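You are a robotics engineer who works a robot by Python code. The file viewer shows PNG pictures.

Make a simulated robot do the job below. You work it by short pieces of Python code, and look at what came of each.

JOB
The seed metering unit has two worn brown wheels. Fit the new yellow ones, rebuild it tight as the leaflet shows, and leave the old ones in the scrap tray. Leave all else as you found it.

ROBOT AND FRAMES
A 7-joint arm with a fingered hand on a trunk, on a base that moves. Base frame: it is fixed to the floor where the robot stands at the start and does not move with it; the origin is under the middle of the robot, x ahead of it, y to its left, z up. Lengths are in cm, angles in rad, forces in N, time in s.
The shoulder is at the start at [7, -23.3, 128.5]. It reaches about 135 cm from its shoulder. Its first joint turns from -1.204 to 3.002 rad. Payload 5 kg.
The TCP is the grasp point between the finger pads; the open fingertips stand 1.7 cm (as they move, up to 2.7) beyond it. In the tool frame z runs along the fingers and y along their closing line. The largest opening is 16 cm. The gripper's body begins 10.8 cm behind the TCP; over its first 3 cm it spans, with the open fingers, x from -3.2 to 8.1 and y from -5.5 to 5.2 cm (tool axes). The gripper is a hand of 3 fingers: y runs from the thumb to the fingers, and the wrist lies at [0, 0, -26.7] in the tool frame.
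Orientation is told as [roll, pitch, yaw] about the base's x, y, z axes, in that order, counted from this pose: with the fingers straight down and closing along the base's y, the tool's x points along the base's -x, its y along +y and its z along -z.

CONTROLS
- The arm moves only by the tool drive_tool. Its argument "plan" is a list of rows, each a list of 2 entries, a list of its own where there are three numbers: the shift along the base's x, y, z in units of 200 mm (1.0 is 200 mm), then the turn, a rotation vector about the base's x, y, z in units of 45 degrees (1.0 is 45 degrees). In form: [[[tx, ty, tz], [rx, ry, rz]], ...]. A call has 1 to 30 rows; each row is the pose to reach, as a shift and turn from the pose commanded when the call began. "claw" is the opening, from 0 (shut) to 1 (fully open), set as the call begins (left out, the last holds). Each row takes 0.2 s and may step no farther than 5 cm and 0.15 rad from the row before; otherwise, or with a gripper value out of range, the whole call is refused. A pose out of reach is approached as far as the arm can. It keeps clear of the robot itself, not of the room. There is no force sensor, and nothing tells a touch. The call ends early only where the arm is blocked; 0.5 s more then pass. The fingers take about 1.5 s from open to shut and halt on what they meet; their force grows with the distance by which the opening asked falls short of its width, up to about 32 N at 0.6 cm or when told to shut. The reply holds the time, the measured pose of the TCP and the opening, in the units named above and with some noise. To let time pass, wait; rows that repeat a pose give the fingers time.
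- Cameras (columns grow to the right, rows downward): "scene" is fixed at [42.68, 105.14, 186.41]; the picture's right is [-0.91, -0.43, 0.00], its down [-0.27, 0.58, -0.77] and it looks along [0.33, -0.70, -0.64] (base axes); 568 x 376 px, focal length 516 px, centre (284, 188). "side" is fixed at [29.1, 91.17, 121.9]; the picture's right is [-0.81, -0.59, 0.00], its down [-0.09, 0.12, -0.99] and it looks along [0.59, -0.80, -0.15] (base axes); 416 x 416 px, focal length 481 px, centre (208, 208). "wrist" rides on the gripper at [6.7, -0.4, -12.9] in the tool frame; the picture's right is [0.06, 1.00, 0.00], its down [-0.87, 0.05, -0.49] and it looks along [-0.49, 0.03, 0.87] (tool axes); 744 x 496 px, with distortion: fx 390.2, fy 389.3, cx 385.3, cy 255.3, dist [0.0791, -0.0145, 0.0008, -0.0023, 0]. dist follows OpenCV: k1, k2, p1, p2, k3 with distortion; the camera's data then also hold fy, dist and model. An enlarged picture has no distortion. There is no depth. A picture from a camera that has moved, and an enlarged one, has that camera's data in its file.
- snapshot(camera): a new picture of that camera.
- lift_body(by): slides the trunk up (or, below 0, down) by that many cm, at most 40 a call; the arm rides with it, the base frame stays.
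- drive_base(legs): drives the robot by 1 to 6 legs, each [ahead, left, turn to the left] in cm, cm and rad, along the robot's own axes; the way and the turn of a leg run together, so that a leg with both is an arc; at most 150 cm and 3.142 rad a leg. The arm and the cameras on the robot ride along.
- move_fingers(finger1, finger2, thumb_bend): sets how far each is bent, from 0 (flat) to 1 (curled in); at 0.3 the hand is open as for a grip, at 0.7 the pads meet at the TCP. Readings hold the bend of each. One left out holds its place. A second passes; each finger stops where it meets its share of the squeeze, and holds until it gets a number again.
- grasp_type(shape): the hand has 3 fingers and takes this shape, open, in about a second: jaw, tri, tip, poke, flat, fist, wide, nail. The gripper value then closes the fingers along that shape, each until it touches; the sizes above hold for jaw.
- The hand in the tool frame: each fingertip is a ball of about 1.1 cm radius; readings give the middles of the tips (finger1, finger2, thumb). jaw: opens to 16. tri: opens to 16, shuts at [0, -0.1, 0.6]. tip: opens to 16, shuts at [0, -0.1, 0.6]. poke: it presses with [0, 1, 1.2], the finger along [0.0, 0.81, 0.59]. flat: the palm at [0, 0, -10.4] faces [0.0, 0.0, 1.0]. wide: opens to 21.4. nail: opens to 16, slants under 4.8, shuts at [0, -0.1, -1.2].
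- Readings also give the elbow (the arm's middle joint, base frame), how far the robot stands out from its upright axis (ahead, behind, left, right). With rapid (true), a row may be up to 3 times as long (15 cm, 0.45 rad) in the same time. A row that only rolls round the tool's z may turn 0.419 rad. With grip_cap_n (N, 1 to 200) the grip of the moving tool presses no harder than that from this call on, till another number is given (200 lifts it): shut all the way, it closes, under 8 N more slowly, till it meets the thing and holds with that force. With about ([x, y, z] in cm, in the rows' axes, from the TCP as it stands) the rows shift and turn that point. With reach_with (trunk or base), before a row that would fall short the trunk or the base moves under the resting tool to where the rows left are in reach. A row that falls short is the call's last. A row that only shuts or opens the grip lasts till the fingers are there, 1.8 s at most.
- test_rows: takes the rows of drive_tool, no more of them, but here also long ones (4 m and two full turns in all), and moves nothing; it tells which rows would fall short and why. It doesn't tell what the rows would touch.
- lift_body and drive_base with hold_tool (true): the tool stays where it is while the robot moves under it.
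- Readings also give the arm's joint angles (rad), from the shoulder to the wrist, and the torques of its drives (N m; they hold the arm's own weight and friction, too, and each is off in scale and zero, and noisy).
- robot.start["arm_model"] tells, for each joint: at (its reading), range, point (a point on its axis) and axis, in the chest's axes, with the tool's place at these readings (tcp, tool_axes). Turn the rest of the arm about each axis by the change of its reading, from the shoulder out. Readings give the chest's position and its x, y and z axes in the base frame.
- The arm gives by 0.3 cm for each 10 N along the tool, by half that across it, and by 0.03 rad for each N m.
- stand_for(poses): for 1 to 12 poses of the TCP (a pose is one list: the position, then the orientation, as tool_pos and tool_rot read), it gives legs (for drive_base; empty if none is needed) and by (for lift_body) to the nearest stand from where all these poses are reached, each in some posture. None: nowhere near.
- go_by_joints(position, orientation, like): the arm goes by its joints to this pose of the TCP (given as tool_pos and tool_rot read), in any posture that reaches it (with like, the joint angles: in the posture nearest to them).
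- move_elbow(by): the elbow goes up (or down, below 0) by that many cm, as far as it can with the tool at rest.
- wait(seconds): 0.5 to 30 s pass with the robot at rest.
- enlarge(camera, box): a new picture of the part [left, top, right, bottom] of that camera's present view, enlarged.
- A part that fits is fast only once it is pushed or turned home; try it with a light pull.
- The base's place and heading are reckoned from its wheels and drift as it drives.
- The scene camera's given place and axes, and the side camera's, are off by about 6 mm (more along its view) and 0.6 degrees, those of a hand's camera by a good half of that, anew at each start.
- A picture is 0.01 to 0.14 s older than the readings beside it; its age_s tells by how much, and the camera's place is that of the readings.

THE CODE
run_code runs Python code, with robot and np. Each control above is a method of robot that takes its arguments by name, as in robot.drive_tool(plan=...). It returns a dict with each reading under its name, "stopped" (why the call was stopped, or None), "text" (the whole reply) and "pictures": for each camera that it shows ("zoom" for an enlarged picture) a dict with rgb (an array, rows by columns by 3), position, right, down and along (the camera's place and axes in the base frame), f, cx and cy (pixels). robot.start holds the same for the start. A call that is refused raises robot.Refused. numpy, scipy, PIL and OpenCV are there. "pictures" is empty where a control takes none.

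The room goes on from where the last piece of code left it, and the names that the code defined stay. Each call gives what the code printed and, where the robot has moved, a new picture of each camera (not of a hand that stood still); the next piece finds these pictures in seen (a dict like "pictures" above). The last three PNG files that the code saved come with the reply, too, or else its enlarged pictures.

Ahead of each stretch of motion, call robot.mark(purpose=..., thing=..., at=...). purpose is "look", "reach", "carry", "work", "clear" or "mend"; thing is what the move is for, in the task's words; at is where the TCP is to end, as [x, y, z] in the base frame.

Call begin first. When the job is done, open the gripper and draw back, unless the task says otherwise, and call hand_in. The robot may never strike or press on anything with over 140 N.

Request:
begin()

```text
The code runs in /workdir/runs/start0.
time: 0.0
tool_pos: [47.29, 34.97, 124.03]
tool_rot: [0.001, -0.001, 0.001]
width: 15.98
shape: jaw
bend: [0.3, 0.3, 0.3]
fingertips: [[1.45, 9.1, 0.62], [-1.47, 9.06, 0.72], [0.0, -9.09, 0.56]]
joint angles: [2.194, -0.201, -1.478, 1.662, -1.461, 0.599, 1.923]
joint torques: [27.65, 18.15, 10.72, -5.75, 0.01, -0.43, 0.17]
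elbow: [50.79, -8.49, 160.39]
trunk travel left (down, up): [-67.5, 26.5]
robot x, y, heading: [-0.14, -0.05, 0.001]
stands out: [61.1, 28.0, 45.2, 31.5]
chest position: [0.51, -0.07, 128.41]
chest axes: [[1.0, 0.0, -0.0038], [0.0, 1.0, 0.0001], [0.0038, -0.0001, 1.0]]
at 0 s; pictures: scene, wrist, side
```

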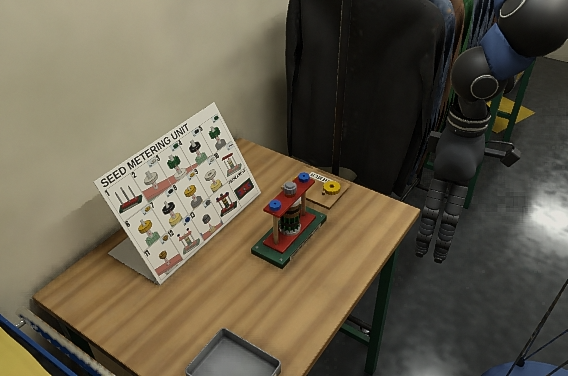

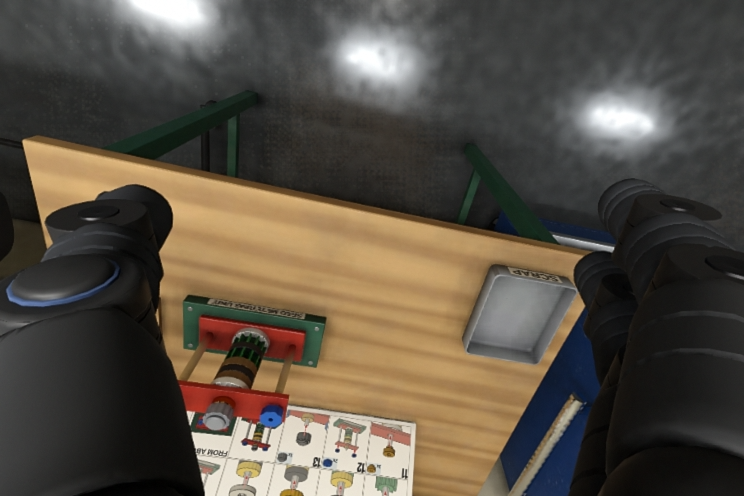

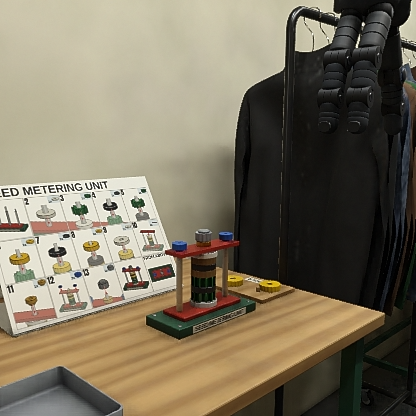

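```python
from PIL import Image
import cv2, json
print({k:(v if k not in('pictures','text') else None) for k,v in robot.start.items()})
def save(p,name,scale=1):
    im=Image.fromarray(p['rgb'])
    if scale!=1: im=im.resize((int(im.width*scale),int(im.height*scale)),Image.LANCZOS)
    im.save(name)
def meta(p): return {k:v for k,v in p.items() if k!='rgb'}
for k,p in robot.start['pictures'].items(): print(k,meta(p))
z=robot.enlarge(camera='scene',box=[85,95,275,290]); p=z['pictures']['zoom']; print(p['rgb'].shape, meta(p)); save(p,'a.png')
z=robot.enlarge(camera='side',box=[0,170,190,340]); p=z['pictures']['zoom']; print(p['rgb'].shape); save(p,'b.png')
z=robot.enlarge(camera='side',box=[140,215,300,345]); p=z['pictures']['zoom']; print(p['rgb'].shape); save(p,'c.png')
```

```text
{'stopped': None, 'text': None, 'time': 0.0, 'tool_pos': [47.29, 34.97, 124.03], 'tool_rot': [0.001, -0.001, 0.001], 'width': 15.98, 'shape': 'jaw', 'bend': [0.3, 0.3, 0.3], 'fingertips': [[1.45, 9.1, 0.62], [-1.47, 9.06, 0.72], [0.0, -9.09, 0.56]], 'joint angles': [2.194, -0.201, -1.478, 1.662, -1.461, 0.599, 1.923], 'joint torques': [27.65, 18.15, 10.72, -5.75, 0.01, -0.43, 0.17], 'elbow': [50.79, -8.49, 160.39], 'trunk travel left (down, up)': [-67.5, 26.5], 'robot x, y, heading': [-0.14, -0.05, 0.001], 'stands out': [61.1, 28.0, 45.2, 31.5], 'chest position': [0.51, -0.07, 128.41], 'chest axes': [[1.0, 0.0, -0.0038], [0.0, 1.0, 0.0001], [0.0038, -0.0001, 1.0]], 'pictures': None, 'arm_model': {'at': [2.19405, -0.20036, -1.4776, 1.66086, -1.46067, 0.599, 1.92405], 'range': [[-1.15192, 2.96706], [-0.40143, 2.56563], [-2.56563, 2.56563], [0.03491, 2.51327], [-1.46608, 1.46608], [-2.00713, 2.00713], [-3.00197, 3.00197]], 'point': [[6.51, -14.52, 0.08], [6.51, -23.31, 0.08], [19.88, -19.96, 9.77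], [50.27, -8.46, 32.22], [41.06, 33.08, 30.44], [46.09, 34.92, 22.69], [46.13, 34.93, 17.19]], 'axis': [[0.0, -1.0, 0.0001], [0.5868, -0.0001, -0.8097], [0.7935, 0.1991, 0.575], [-0.5692, -0.0912, 0.8171], [0.771, 0.286, 0.569], [-0.3464, 0.9381, -0.0021], [0.0067, 0.0002, -1.0]], 'slides': [False, False, False, False, False, False, False], 'tcp': [46.27, 34.93, -3.98], 'tool_axes': [[-1.0, -0.0005, -0.0067], [-0.0005, 1.0, 0.0002], [0.0067, 0.0002, -1.0]]}}
scene {'position': array([ 42.68, 105.14, 186.41]), 'right': array([-0.9051, -0.4251,  0.    ]), 'down': array([-0.271 ,  0.577 , -0.7705]), 'along': array([ 0.3275, -0.6974, -0.6375]), 'f': 516.5, 'cx': 284.0, 'cy': 188.0, 'age_s': 0.086}
wrist {'position': array([ 40.7 ,  34.45, 137.07]), 'right': array([-6.30e-02,  9.98e-01,  1.00e-04]), 'down': array([0.8691, 0.0548, 0.4916]), 'along': array([ 0.4907,  0.0311, -0.8708]), 'f': 390.2, 'cx': 385.3, 'cy': 255.3, 'fy': 389.3, 'dist': array([ 0.0791, -0.0145,  0.0008, -0.0023,  0.    ]), 'model': 'radial', 'age_s': 0.091}
side {'position': array([ 29.1 ,  91.17, 121.9 ]), 'right': array([-0.8057, -0.5923,  0.    ]), 'down': array([-0.0873,  0.1188, -0.9891]), 'along': array([ 0.5859, -0.7969, -0.1474]), 'f': 480.7, 'cx': 208.0, 'cy': 208.0, 'age_s': 0.083}
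(376, 568, 3) {'position': array([ 42.68, 105.14, 186.41]), 'right': array([-0.9051, -0.4251,  0.    ]), 'down': array([-0.271 ,  0.577 , -0.7705]), 'along': array([ 0.3275, -0.6974, -0.6375]), 'f': 996.0, 'cx': 484.5, 'cy': 179.3, 'age_s': 0.086}
(416, 416, 3)
(416, 416, 3)
at 0 s; pictures: a.png, b.png, c.png
```

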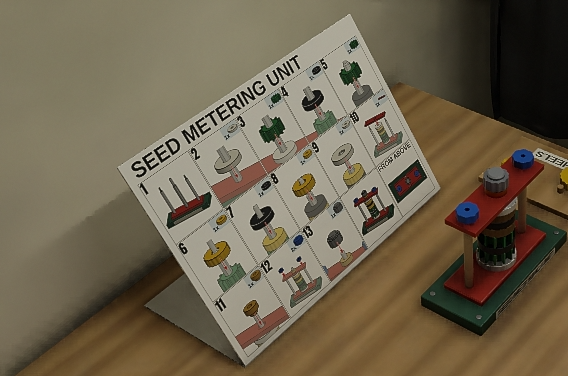

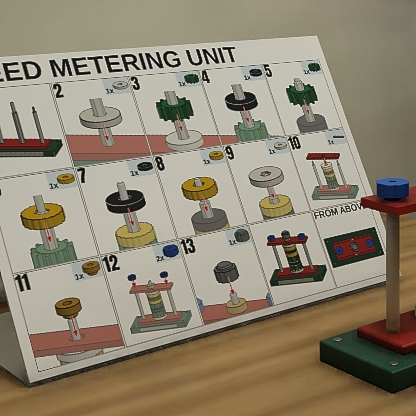

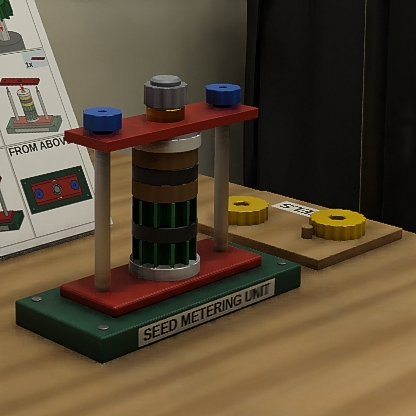

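```python
def zoom(cam,box,name=None,scale=2):
    z=robot.enlarge(camera=cam,box=box); p=z['pictures']['zoom']
    if name: save(p,name,scale)
    return p
zoom('side',[20,188,90,258],'a.png',2)
zoom('side',[85,183,160,258],'b.png',2)
zoom('side',[0,255,75,330],'c.png',2)
```

```text
at 0 s; pictures: a.png, b.png, c.png
```

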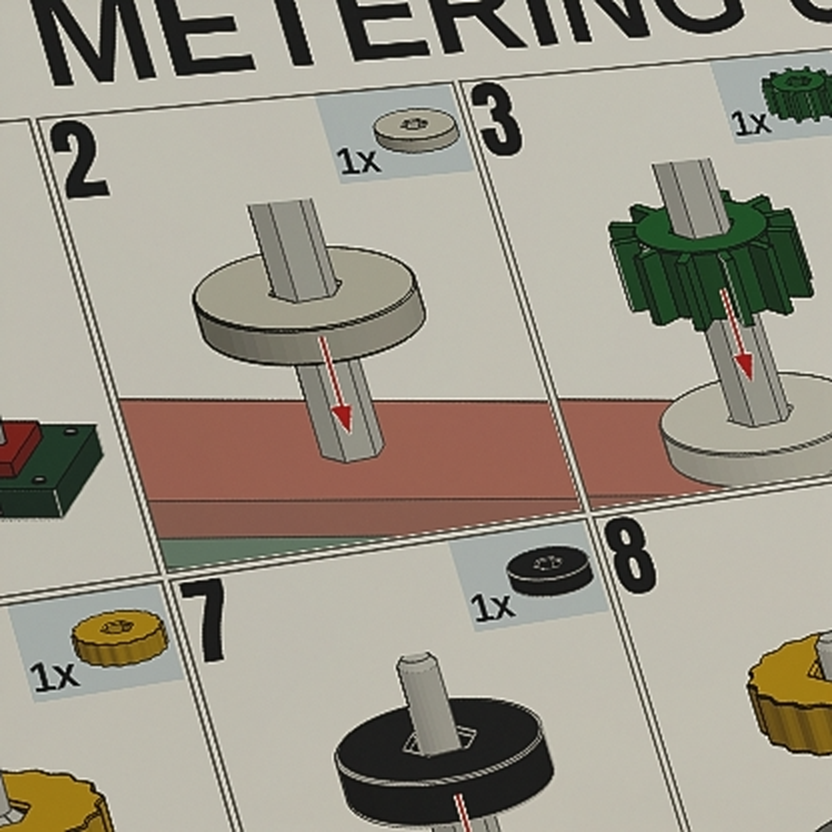

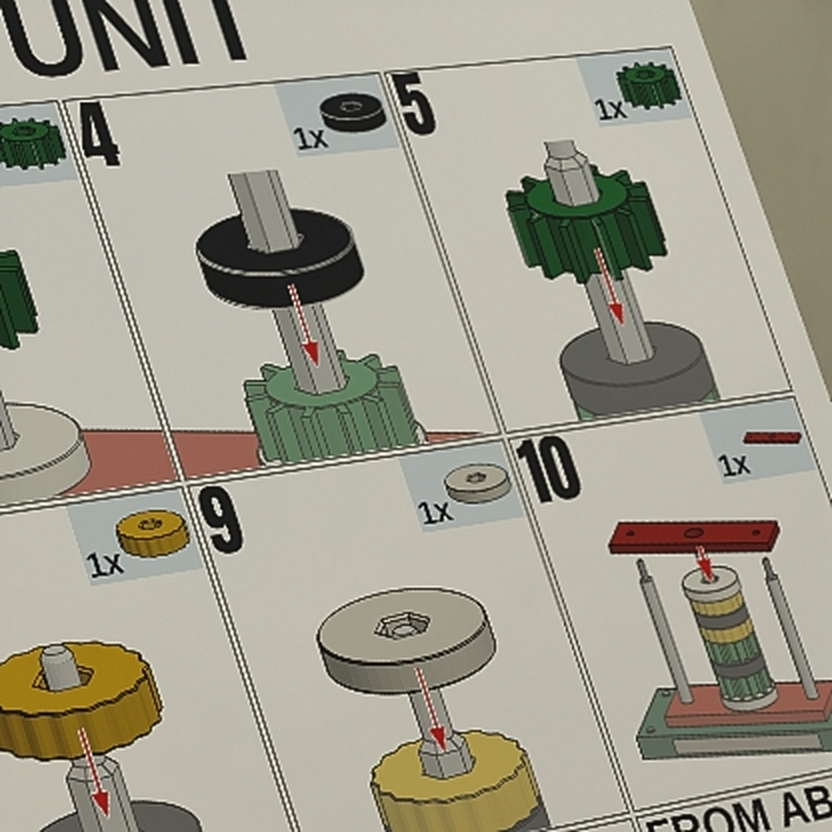

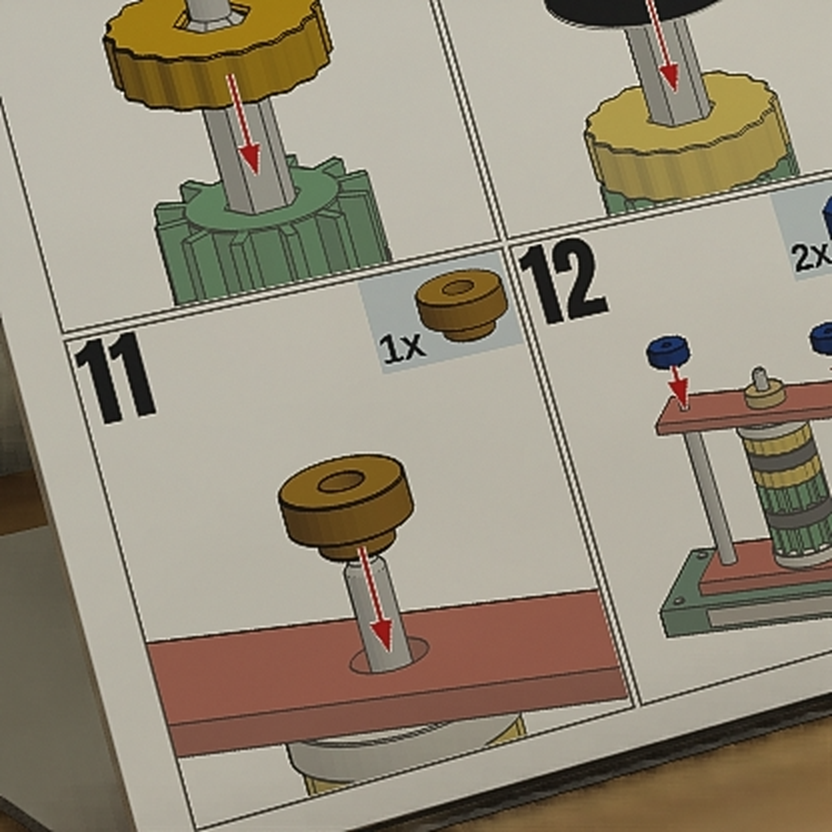

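```python
zoom('side',[45,255,120,330],'a.png',2)
zoom('side',[112,225,182,295],'b.png',2)
zoom('side',[168,222,243,297],'c.png',2.4)
```

```text
at 0 s; pictures: a.png, b.png, c.png
```

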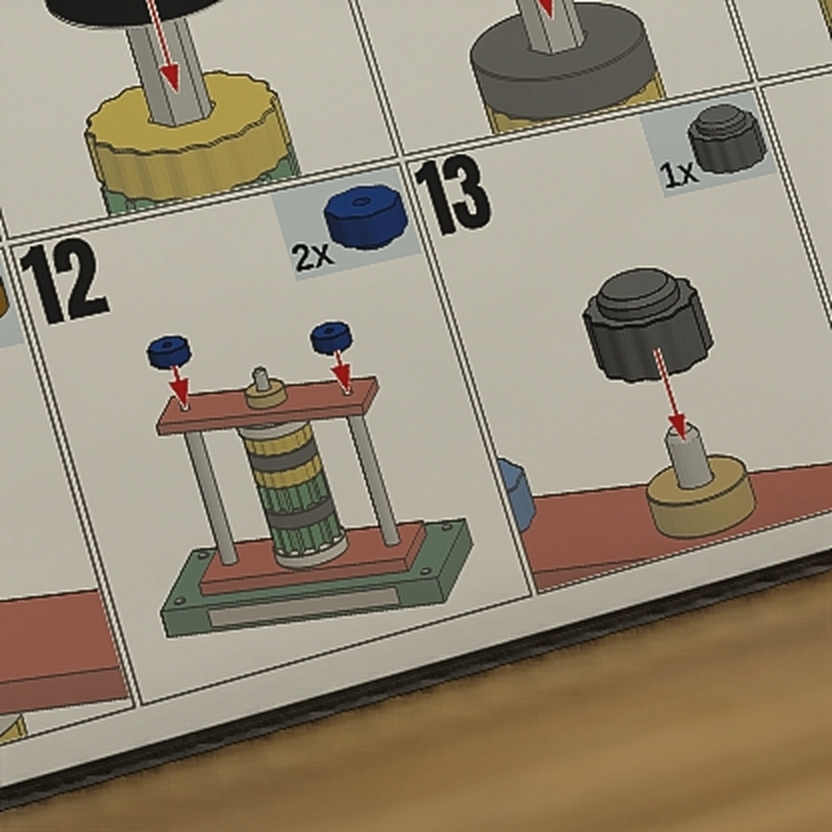

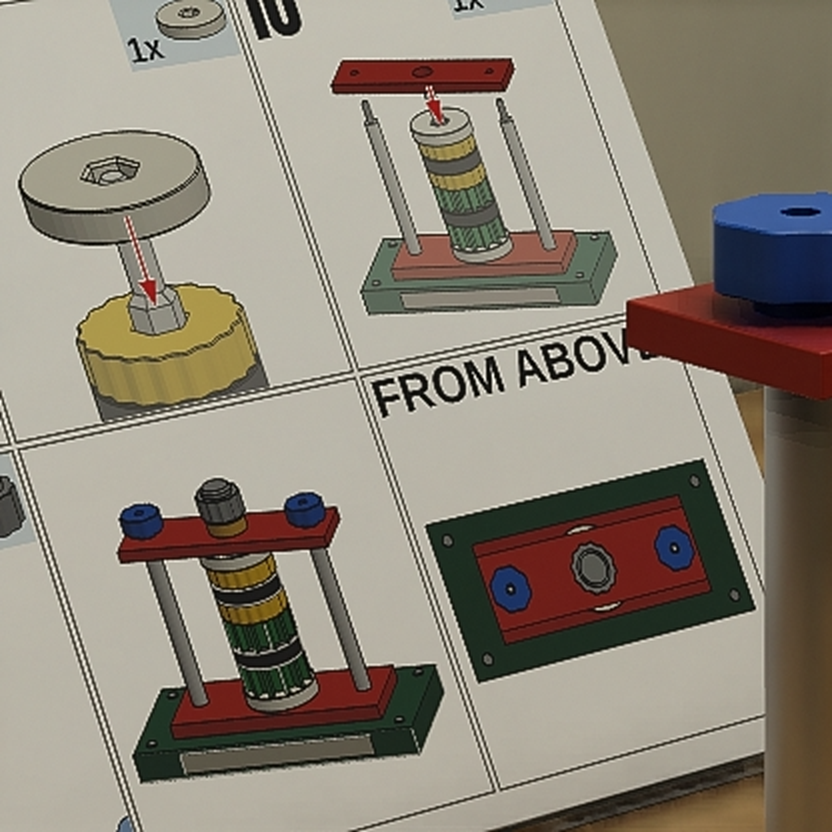

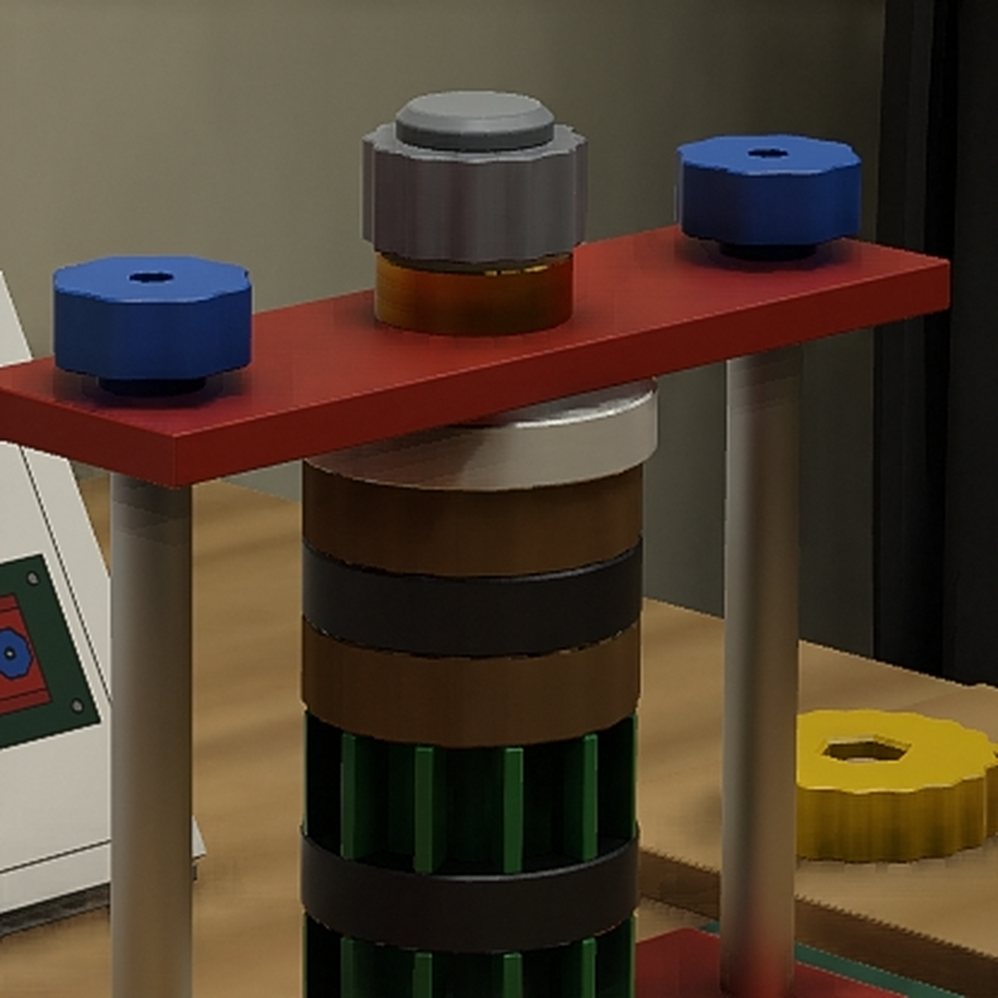

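```python
pa=zoom('scene',[245,160,360,275],'a.png',2)
pb=zoom('scene',[295,160,360,215],'b.png',2)
pc=zoom('wrist',[170,285,340,445],'c.png',1.6)
for p in (pa,pb,pc): print(meta(p),p['rgb'].shape)
```

```text
{'position': array([ 42.68, 105.14, 186.41]), 'right': array([-0.9051, -0.4251,  0.    ]), 'down': array([-0.271 ,  0.577 , -0.7705]), 'along': array([ 0.3275, -0.6974, -0.6375]), 'f': 1688.8, 'cx': 223.5, 'cy': 91.5, 'age_s': 0.086} (376, 568, 3)
{'position': array([ 42.68, 105.14, 186.41]), 'right': array([-0.9051, -0.4251,  0.    ]), 'down': array([-0.271 ,  0.577 , -0.7705]), 'along': array([ 0.3275, -0.6974, -0.6375]), 'f': 3531.2, 'cx': -13.4, 'cy': 191.4, 'age_s': 0.086} (376, 568, 3)
{'position': array([ 40.7 ,  34.45, 137.07]), 'right': array([-6.30e-02,  9.98e-01,  1.00e-04]), 'down': array([0.8691, 0.0548, 0.4916]), 'along': array([ 0.4907,  0.0311, -0.8708]), 'f': 1240.3, 'cx': 775.7, 'cy': -92.2, 'age_s': 0.091} (500, 744, 3)
at 0 s; pictures: a.png, b.png, c.png
```

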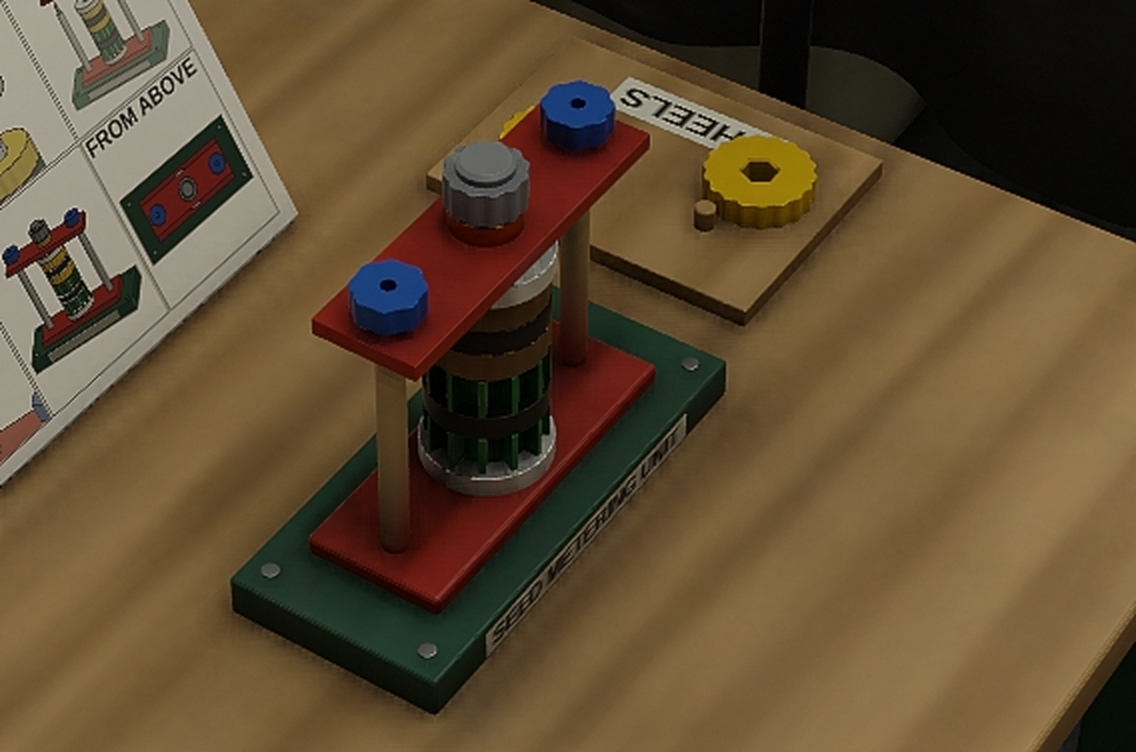

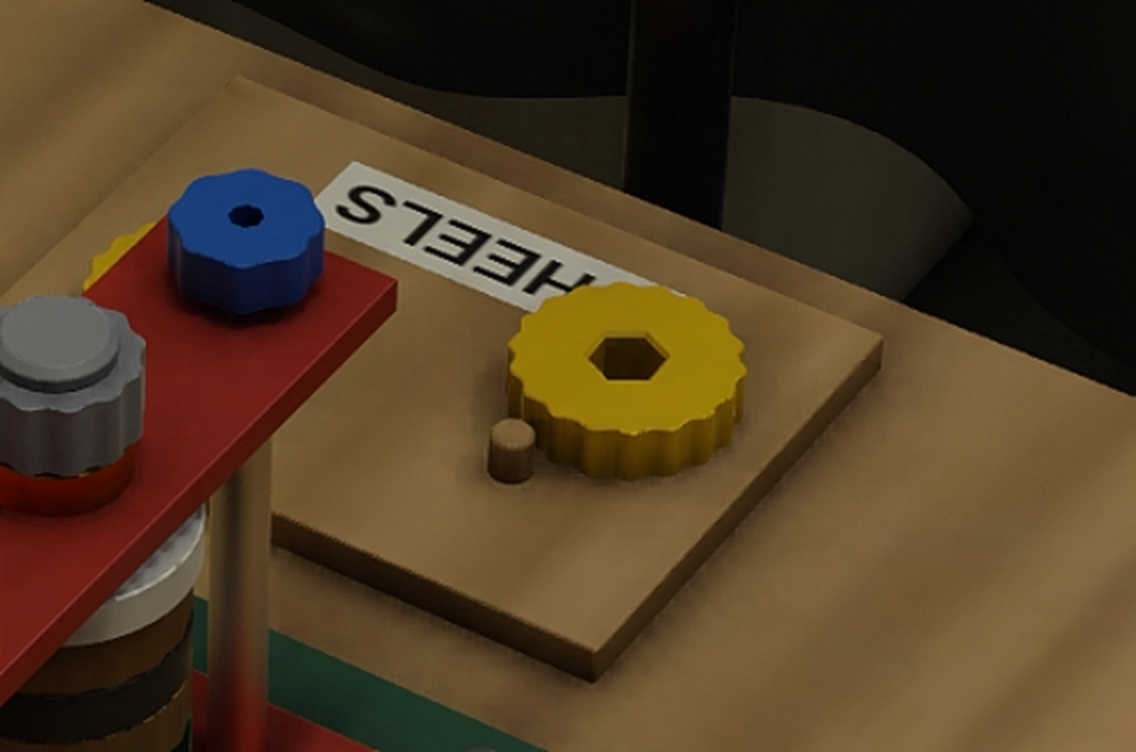

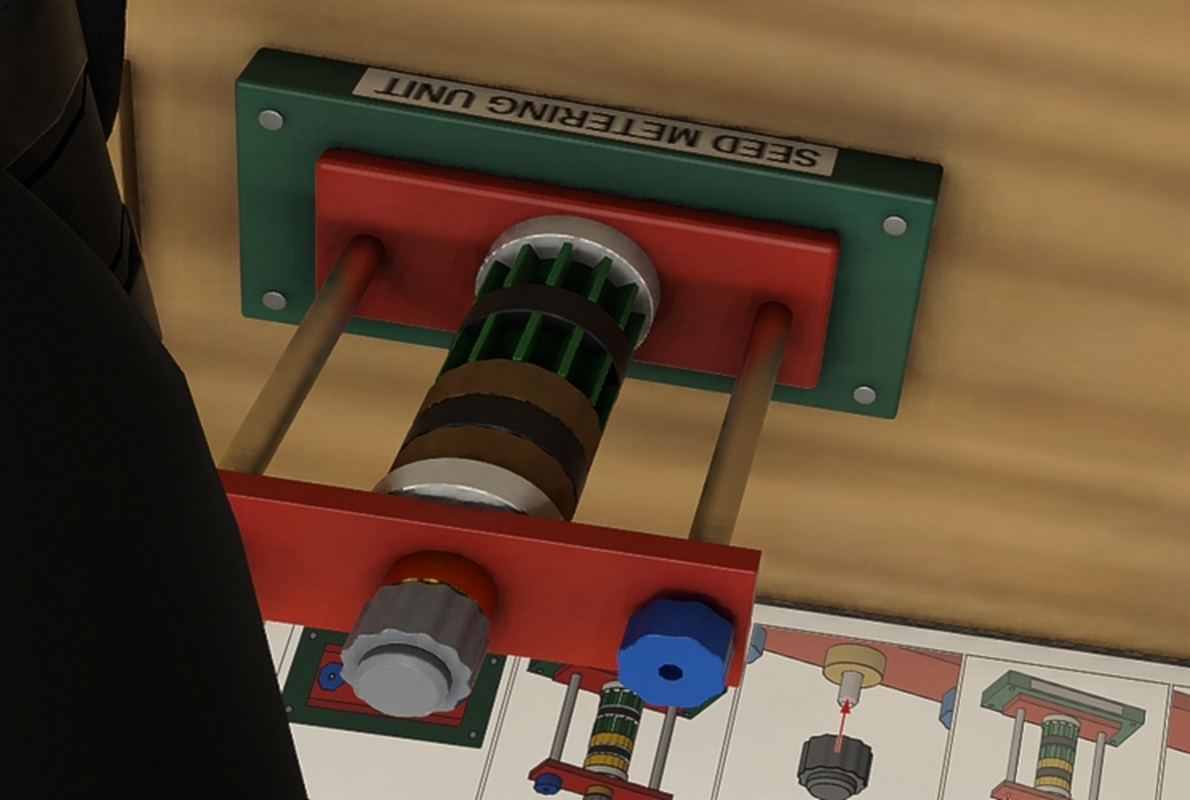

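```python
from scipy.spatial.transform import Rotation as Rot
from scipy.optimize import least_squares
def ray(p,u,v,s=1):
    u=u/s; v=v/s
    x=(u-p['cx'])/p['f']; y=(v-p['cy'])/p.get('fy',p['f'])
    if 'dist' in p and p.get('dist') is not None:
        pts=cv2.undistortPoints(np.array([[[x,y]]],float),np.eye(3),np.array(p['dist'],float)); x,y=pts[0,0]
    d=np.array(p['along'])+x*np.array(p['right'])+y*np.array(p['down'])
    return np.array(p['position'],float),d/np.linalg.norm(d)
def proj(p,X,s=1):
    X=np.atleast_2d(X)-np.array(p['position'])
    z=X@np.array(p['along']); x=X@np.array(p['right'])/z; y=X@np.array(p['down'])/z
    if 'dist' in p and p.get('dist') is not None:
        k1,k2,p1,p2,k3=p['dist']; r2=x*x+y*y; k=1+k1*r2+k2*r2*r2+k3*r2**3
        x,y=x*k+2*p1*x*y+p2*(r2+2*x*x), y*k+p1*(r2+2*y*y)+2*p2*x*y
    return np.c_[x*p['f']+p['cx'],y*p.get('fy',p['f'])+p['cy']]*s
def tri(rays):
    A=np.zeros((3,3));b=np.zeros(3)
    for o,d in rays:
        M=np.eye(3)-np.outer(d,d);A+=M;b+=M@o
    X=np.linalg.solve(A,b)
    return X,[round(float(np.linalg.norm(np.cross(X-o,d))),2) for o,d in rays]
def onz(p,u,v,z,s=1):
    o,d=ray(p,u,v,s); return o+d*(z-o[2])/d[2]
np.set_printoptions(precision=3,suppress=True,linewidth=150)
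ps=zoom('side',[140,215,300,345],'a.png',2.4)
pt=zoom('side',[168,222,243,297])
F={'s++':[(pa,270,570,2),(pc,864,395,1.6)],'s-+':[(pa,427,650,2),(pc,894,225,1.6)],'s--':[(pa,690,364,2),(pc,270,119,1.6)],
'blue+':[(pa,388,285,2),(pc,671,672,1.6),(pt,151,276,2.4)],'blue-':[(pa,578,102,2),(pt,768,153,2.4)],'grey':[(pa,486,160,2),(pc,403,685,1.6),(pt,475,106,2.4)],
'pl-+':[(pa,413,364,2),(pc,757,574,1.6),(pt,176,436,2.4)],'pl--':[(pa,649,135,2),(pt,949,260,2.4)]}
for k,v in F.items(): print(k,tri([ray(*a) for a in v]))
```

```text
s++ (array([87.708, 25.209, 90.73 ]), [0.34, 0.34])
s-+ (array([80.38 , 26.427, 90.927]), [0.23, 0.23])
s-- (array([76.695,  9.026, 92.292]), [0.45, 0.45])
blue+ (array([ 85.379,  22.049, 102.771]), [1.61, 0.41, 1.27])
blue- (array([ 84.318,   7.34 , 101.983]), [1.5, 1.5])
grey (array([ 84.344,  15.768, 104.357]), [1.72, 0.53, 1.27])
pl-+ (array([ 83.378,  24.024, 101.183]), [1.61, 0.43, 1.26])
pl-- (array([ 81.657,   6.145, 100.359]), [1.48, 1.48])
at 0 s; pictures: a.png
```

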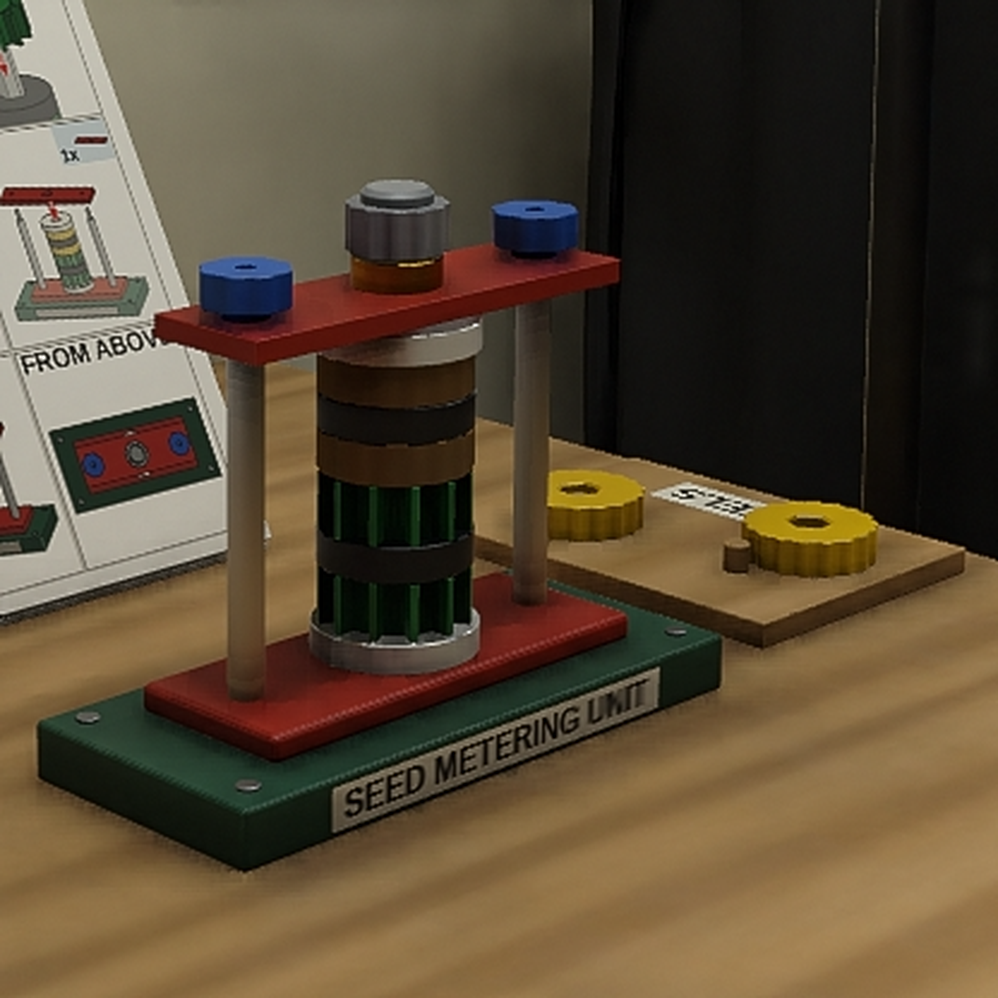

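```python
h1=zoom('side',[295,30,415,150],'a.png',2)
h2=zoom('scene',[385,170,495,280],'b.png',2)
print(robot.start['fingertips'])
def Rtool(rpy):
    return Rot.from_euler('xyz',rpy).as_matrix()@np.diag([-1.,1,-1])
S0=robot.start
R0=Rtool(S0['tool_rot']); P0=np.array(S0['tool_pos'])
tips=P0+np.array(S0['fingertips'])@R0.T
print(proj(h1,tips,2),proj(h2,tips,2))
w=S0['pictures']['wrist']
print(R0.T@(w['position']-P0), R0.T@w['right'],R0.T@w['down'],R0.T@w['along'])
print(proj(w,tips))
save(w,'c.png',1.6)
```

```text
[[1.45, 9.1, 0.62], [-1.47, 9.06, 0.72], [0.0, -9.09, 0.56]]
[[416.602 628.897]
 [221.033 639.498]
 [677.69  653.224]] [[475.594 647.478]
 [354.233 610.306]
 [576.859 178.295]]
[  6.577  -0.5   -13.047] [0.062 0.998 0.001] [-0.87   0.054 -0.491] [-0.49   0.03   0.871]
[[637.688 208.541]
 [607.362 274.105]
 [141.698 216.883]]
at 0 s; pictures: a.png, b.png, c.png
```

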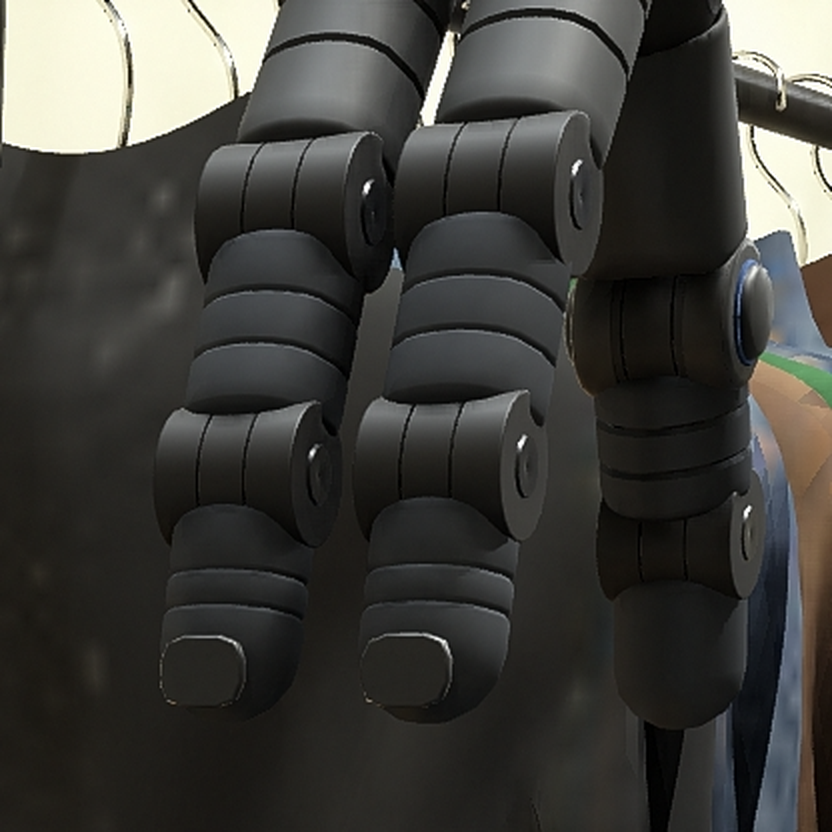

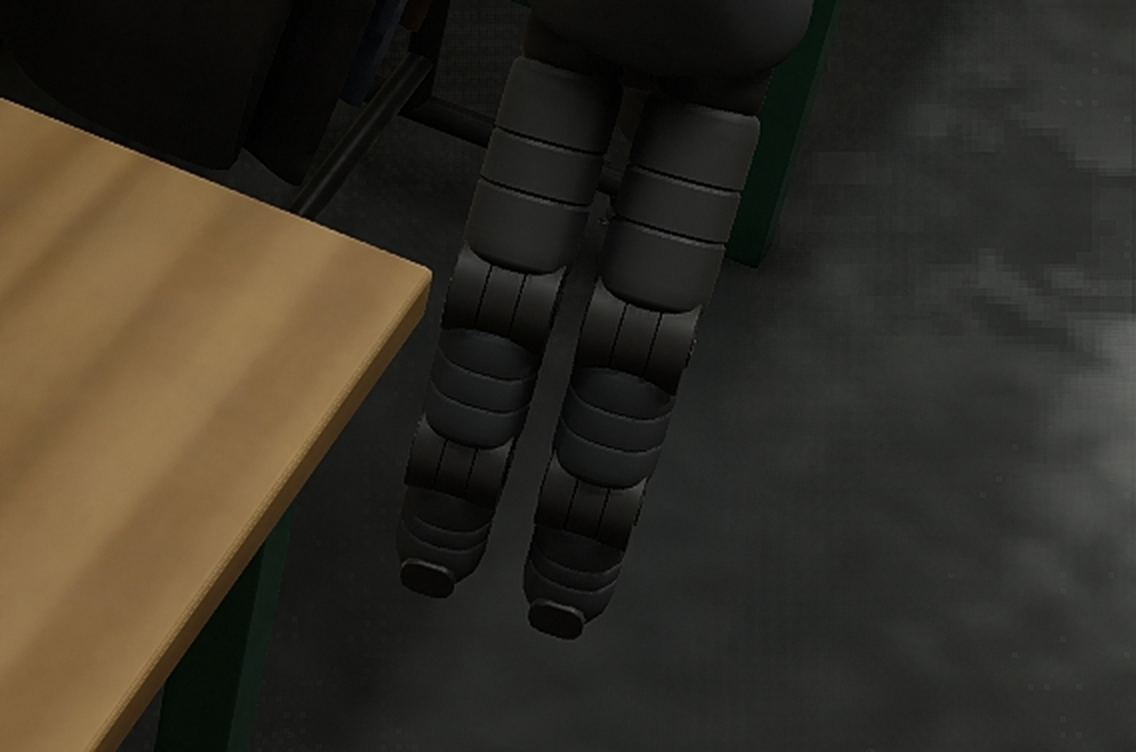

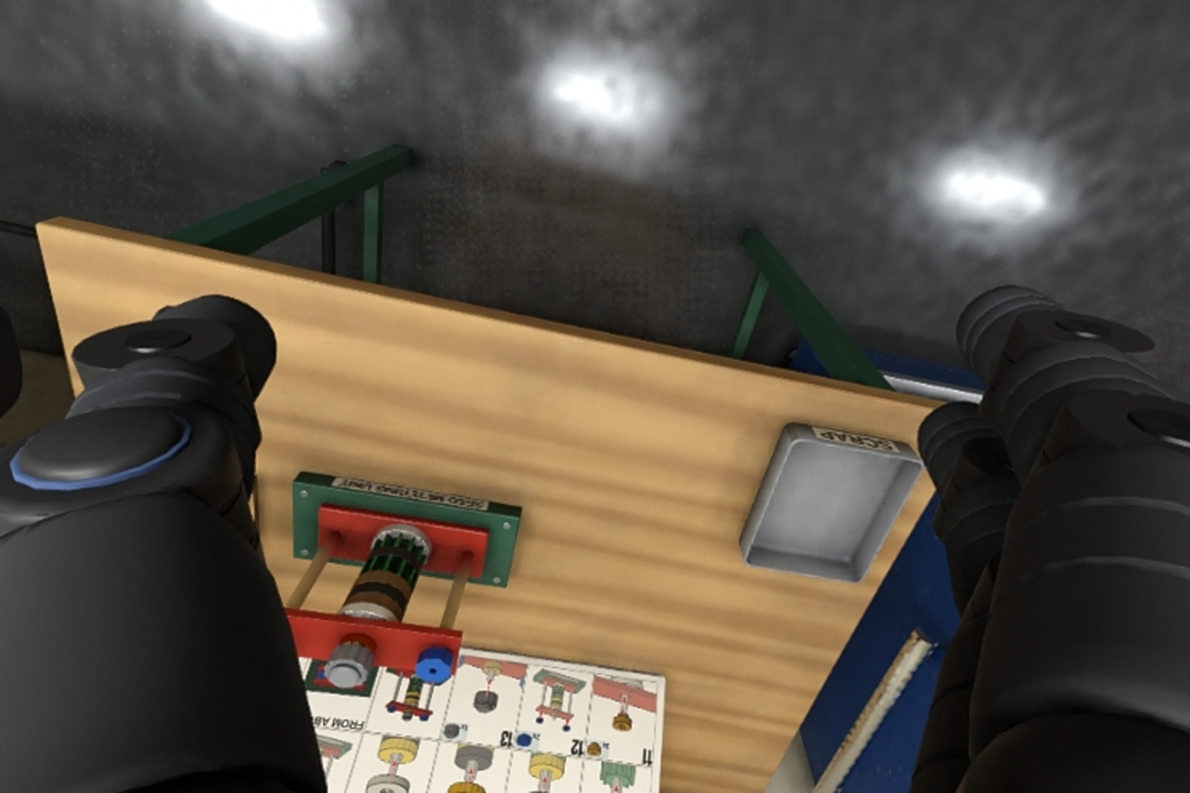

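```python
L=[]
for i in range(6):
    r=robot.snapshot(camera='wrist'); w=r['pictures']['wrist']
    print(r.get('time'),r.get('tool_pos'),r.get('tool_rot'),w['position'],w['along'],w['right'],r.get('fingertips'))
print(r.keys()); print(r['text'])
def rows_to(P0,R0,poses):
    out=[]
    for P,R in poses:
        rv=Rot.from_matrix(R@R0.T).as_rotvec()
        out.append([list(map(float,(np.array(P)-P0)/20)),list(map(float,rv/(np.pi/4)))])
    return out
for yaw in (-1.5,-0.15,1.4):
    t=robot.test_rows(plan=rows_to(P0,R0,[([83,16,115],Rtool([0,0,yaw])),([83,16,103],Rtool([0,0,yaw]))]))
    print(yaw,t['text'])
```

```text
None None None [ 40.7   34.45 137.07] [ 0.491  0.031 -0.871] [-0.063  0.998  0.   ] None
None None None [ 40.7   34.45 137.07] [ 0.491  0.031 -0.871] [-0.063  0.998  0.   ] None
None None None [ 40.7   34.45 137.07] [ 0.491  0.031 -0.871] [-0.063  0.998  0.   ] None
None None None [ 40.7   34.45 137.07] [ 0.491  0.031 -0.871] [-0.063  0.998  0.   ] None
None None None [ 40.7   34.45 137.07] [ 0.491  0.031 -0.871] [-0.063  0.998  0.   ] None
None None None [ 40.7   34.45 137.07] [ 0.491  0.031 -0.871] [-0.063  0.998  0.   ] None
dict_keys(['stopped', 'text', 'taken', 'pictures'])
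taken
-1.5 every row is in reach
fingertips at the last pose, as now bent (base frame): [[91.7, 18.1, 102.4], [91.9, 15.1, 102.4], [73.6, 15.3, 102.6]]
-0.15 every row is in reach
fingertips at the last pose, as now bent (base frame): [[82.7, 25.1, 102.4], [85.6, 24.6, 102.4], [81.4, 6.9, 102.6]]
1.4 every row is in reach
fingertips at the last pose, as now bent (base frame): [[73.7, 16.0, 102.4], [74.2, 19.0, 102.4], [91.9, 14.4, 102.6]]
at 0 s; pictures: scene, wrist, side
```

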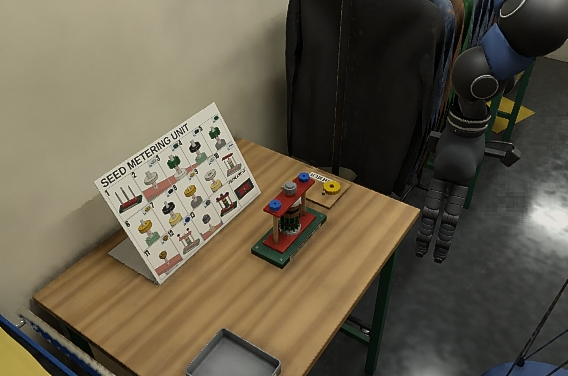

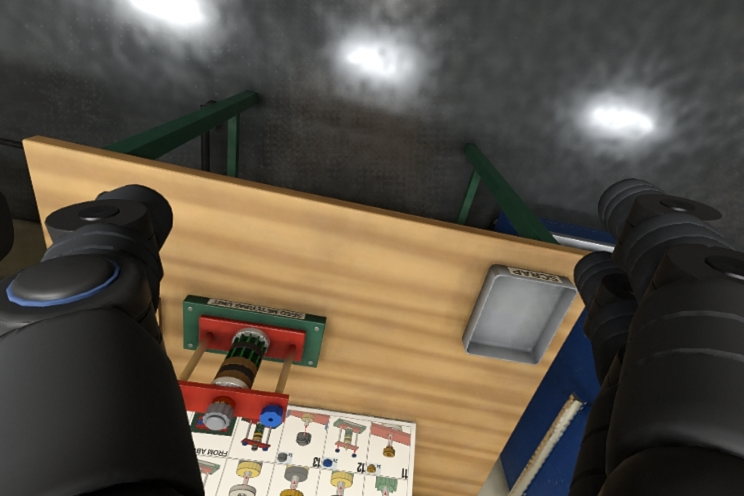

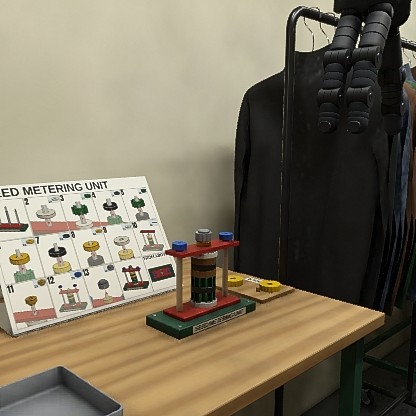

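```python
class St: pass
st=St(); st.P=np.array([47.3,35.0,124.0]); st.yaw=0.0; st.log=[]; st.claw=1.0
def path(wps,v=4.0,w=0.13,blend=2.0,acc=1.5,start=None):
    # wps: list of (x,y,z,yaw); rounded corners, eased ends; v cm/row (scalar or one per leg)
    Q=[np.r_[st.P,st.yaw] if start is None else np.array(start,float)]+[np.array(q,float) for q in wps]
    vs=list(v) if np.iterable(v) else [v]*len(wps)
    bl=list(blend) if np.iterable(blend) else [blend]*len(wps)
    pts=[Q[0]];vv=[vs[0]]
    def line(a,b,v_):
        n=max(2,int(max(np.linalg.norm(b[:3]-a[:3])/0.02,abs(b[3]-a[3])/0.002)))
        for t in np.linspace(0,1,n+1)[1:]: pts.append(a+(b-a)*t); vv.append(v_)
    cur=Q[0]
    for i in range(1,len(Q)):
        if i<len(Q)-1 and bl[i-1]>0:
            l0=np.linalg.norm(Q[i][:3]-Q[i-1][:3]); l1=np.linalg.norm(Q[i+1][:3]-Q[i][:3])
            f0=min(.5,bl[i-1]/max(l0,1e-6)); f1=min(.5,bl[i-1]/max(l1,1e-6))
            a=Q[i]+(Q[i-1]-Q[i])*f0; b=Q[i]+(Q[i+1]-Q[i])*f1
            line(cur,a,vs[i-1])
            for t in np.linspace(0,1,300)[1:]:
                pts.append((1-t)**2*a+2*t*(1-t)*Q[i]+t*t*b); vv.append(vs[i-1]*(1-t)+vs[i]*t)
            cur=b
        else: line(cur,Q[i],vs[i-1]); cur=Q[i]
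    pts=np.array(pts);vv=np.array(vv)
    d=np.diff(pts,axis=0); ds=np.maximum(np.linalg.norm(d[:,:3],axis=1),1e-9)
    ds2=np.maximum(ds,np.abs(d[:,3])*4.5/w)
    vm=np.minimum(vv[1:]*ds2/ds,4.5)
    sp=np.r_[0.25,vm]; sp[-1]=0.25
    for i in range(1,len(sp)): sp[i]=min(sp[i],np.sqrt(sp[i-1]**2+2*acc*ds2[i-1]))
    for i in range(len(sp)-2,-1,-1): sp[i]=min(sp[i],np.sqrt(sp[i+1]**2+2*acc*ds2[i]))
    T=np.r_[0,np.cumsum(ds2/((sp[1:]+sp[:-1])/2))]
    n=max(1,int(np.ceil(T[-1])))
    tt=np.linspace(0,T[-1],n+1)[1:]
    return np.stack([np.interp(tt,T,pts[:,k]) for k in range(4)],1)
CAM_T=np.array([6.7,-0.4,-12.9])
def brief(r):
    print('t',r.get('time'),'stop',r.get('stopped'),'| cmd',st.P,round(st.yaw,3),'| pos',r.get('tool_pos'),r.get('tool_rot'),'w',r.get('width'))
    print('  tips',r.get('fingertips'),'bend',r.get('bend'));print('  q',r.get('joint angles'),'tq',r.get('joint torques'))
def send(Qs,claw=None,cap=None,quiet=False,**kw):
    Qs=np.atleast_2d(Qs)
    for k in range(0,len(Qs),30):
        C=Qs[k:k+30]
        plan=[[list(map(float,(q[:3]-st.P)/20)),[0.,0.,float((q[3]-st.yaw)/(np.pi/4))]] for q in C]
        a=dict(plan=plan,**kw)
        if claw is not None and k==0: a['claw']=float(claw); st.claw=claw
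        if cap is not None and k==0: a['grip_cap_n']=cap
        r=robot.drive_tool(**a)
        st.P=C[-1][:3].copy(); st.yaw=float(C[-1][3]); st.last=r
        st.log.append(dict(P=st.P.copy(),yaw=st.yaw,r={k_:v_ for k_,v_ in r.items() if k_ not in('pictures',)},cam=meta(r['pictures']['wrist']) if 'wrist' in r.get('pictures',{}) else None))
        if r.get('stopped'):
            print('STOPPED',r['text']); break
    if not quiet: brief(r)
    return r
def go(wps,claw=None,cap=None,quiet=False,**kw): return send(path(wps,**kw),claw,cap,quiet)
W0=S0['pictures']['wrist']
robot.mark(purpose='reach',thing='grey nut',at=[83,16,104])
r=go([(71,20.5,119,-0.2)],claw=0.6)
print(r['text']); print({k:meta(p) for k,p in r['pictures'].items()})
```

```text
t 2.5 stop None | cmd [ 71.   20.5 119. ] -0.2 | pos [71.03, 20.37, 118.95] [0.0, 0.003, -0.203] w 9.48
  tips [[1.45, 5.77, 0.59], [-1.48, 5.82, 0.6], [0.0, -6.04, 0.5]] bend [0.46, 0.46, 0.47]
  q [2.255, -0.016, -1.951, 1.552, -1.194, 0.691, 1.77] tq [34.25, 11.44, 7.77, -6.89, -0.14, -0.33, 0.15]
time: 2.5
tool_pos: [71.03, 20.37, 118.95]
tool_rot: [0.0, 0.003, -0.203]
width: 9.48
shape: jaw
bend: [0.46, 0.46, 0.47]
fingertips: [[1.45, 5.77, 0.59], [-1.48, 5.82, 0.6], [0.0, -6.04, 0.5]]
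joint angles: [2.255, -0.016, -1.951, 1.552, -1.194, 0.691, 1.77]
joint torques: [34.25, 11.44, 7.77, -6.89, -0.14, -0.33, 0.15]
elbow: [51.38, -19.05, 163.0]
joints allow a turn about the tool's z of: [1.222, -3.491]
trunk travel left (down, up): [-67.5, 26.5]
robot x, y, heading: [-0.14, -0.05, 0.001]
stands out: [76.3, 28.0, 29.7, 31.1]
chest position: [0.58, -0.09, 128.49]
chest axes: [[1.0, -0.0001, -0.0046], [0.0001, 1.0, 0.0008], [0.0046, -0.0008, 1.0]]
{}
at 2 s; pictures: scene, wrist, side
```

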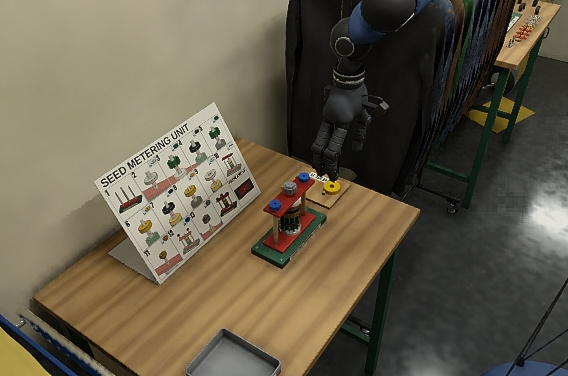

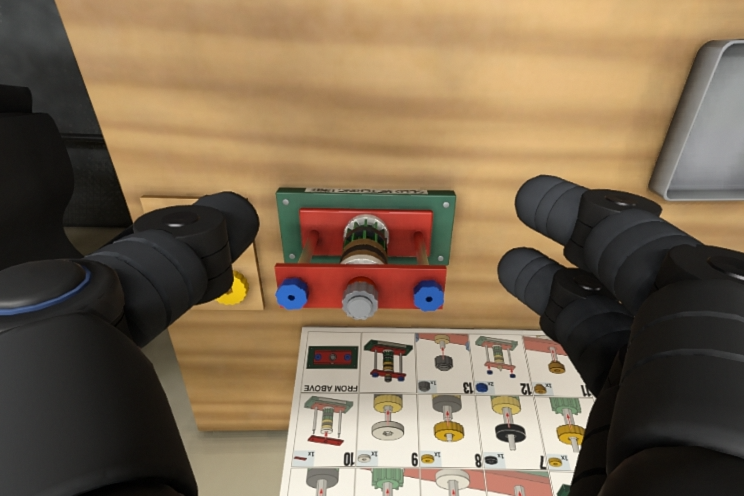

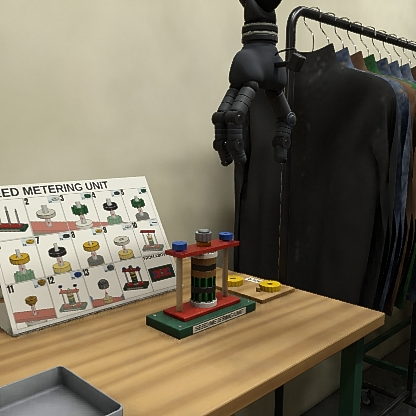

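```python
r1=st.last; W1=seen['wrist']; print(meta(W1))
w1=zoom('wrist',[265,175,465,325],'a.png',1.6); print(meta(w1))
h3=zoom('side',[205,105,300,185],'b.png',2)
h4=zoom('scene',[290,130,370,195],'c.png',2)
def toolpose(w):
    # tool pose from the wrist camera's given pose and the nominal mount
    C=np.c_[w['right'],w['down'],w['along']]
    R=C@MC.T; U,_,Vt=np.linalg.svd(R); R=U@Vt
    return np.array(w['position'])-R@CAM_T,R
MC=np.c_[[0.0625,0.998,0.0],[-0.8700,0.0545,-0.490],[-0.489,0.0306,0.8717]]
for w,r in ((W0,S0),(W1,r1)):
    R=Rtool(r['tool_rot']); print(R.T@(w['position']-np.array(r['tool_pos'])),(R.T@np.c_[w['right'],w['down'],w['along']]).T.round(4).tolist())
    P,R=toolpose(w); print(P,Rot.from_matrix(R@np.diag([-1,1,-1.])).as_euler('xyz'))
```

```text
{'position': array([ 64.35,  21.06, 132.02]), 'right': array([ 0.139,  0.99 , -0.002]), 'down': array([ 0.864, -0.121,  0.489]), 'along': array([ 0.484, -0.07 , -0.872]), 'f': 390.2, 'cx': 385.3, 'cy': 255.3, 'fy': 389.3, 'dist': array([ 0.079, -0.015,  0.001, -0.002,  0.   ]), 'model': 'radial', 'age_s': 0.113}
{'position': array([ 64.35,  21.06, 132.02]), 'right': array([ 0.139,  0.99 , -0.002]), 'down': array([ 0.864, -0.121,  0.489]), 'along': array([ 0.484, -0.07 , -0.872]), 'f': 1302.8, 'cx': 438.0, 'cy': 267.8, 'age_s': 0.113}
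[  6.577  -0.5   -13.047] [[0.062, 0.9981, 0.0008], [-0.8696, 0.0544, -0.4907], [-0.4899, 0.0297, 0.8713]]
[ 47.424  34.857 124.183] [ 0.    -0.002  0.001]
[  6.721  -0.671 -13.05 ] [[0.0631, 0.998, 0.0024], [-0.8691, 0.0561, -0.4914], [-0.4906, 0.0289, 0.8709]]
[ 70.973  20.079 119.111] [-0.002  0.001 -0.202]
at 2 s; pictures: a.png, b.png, c.png
```

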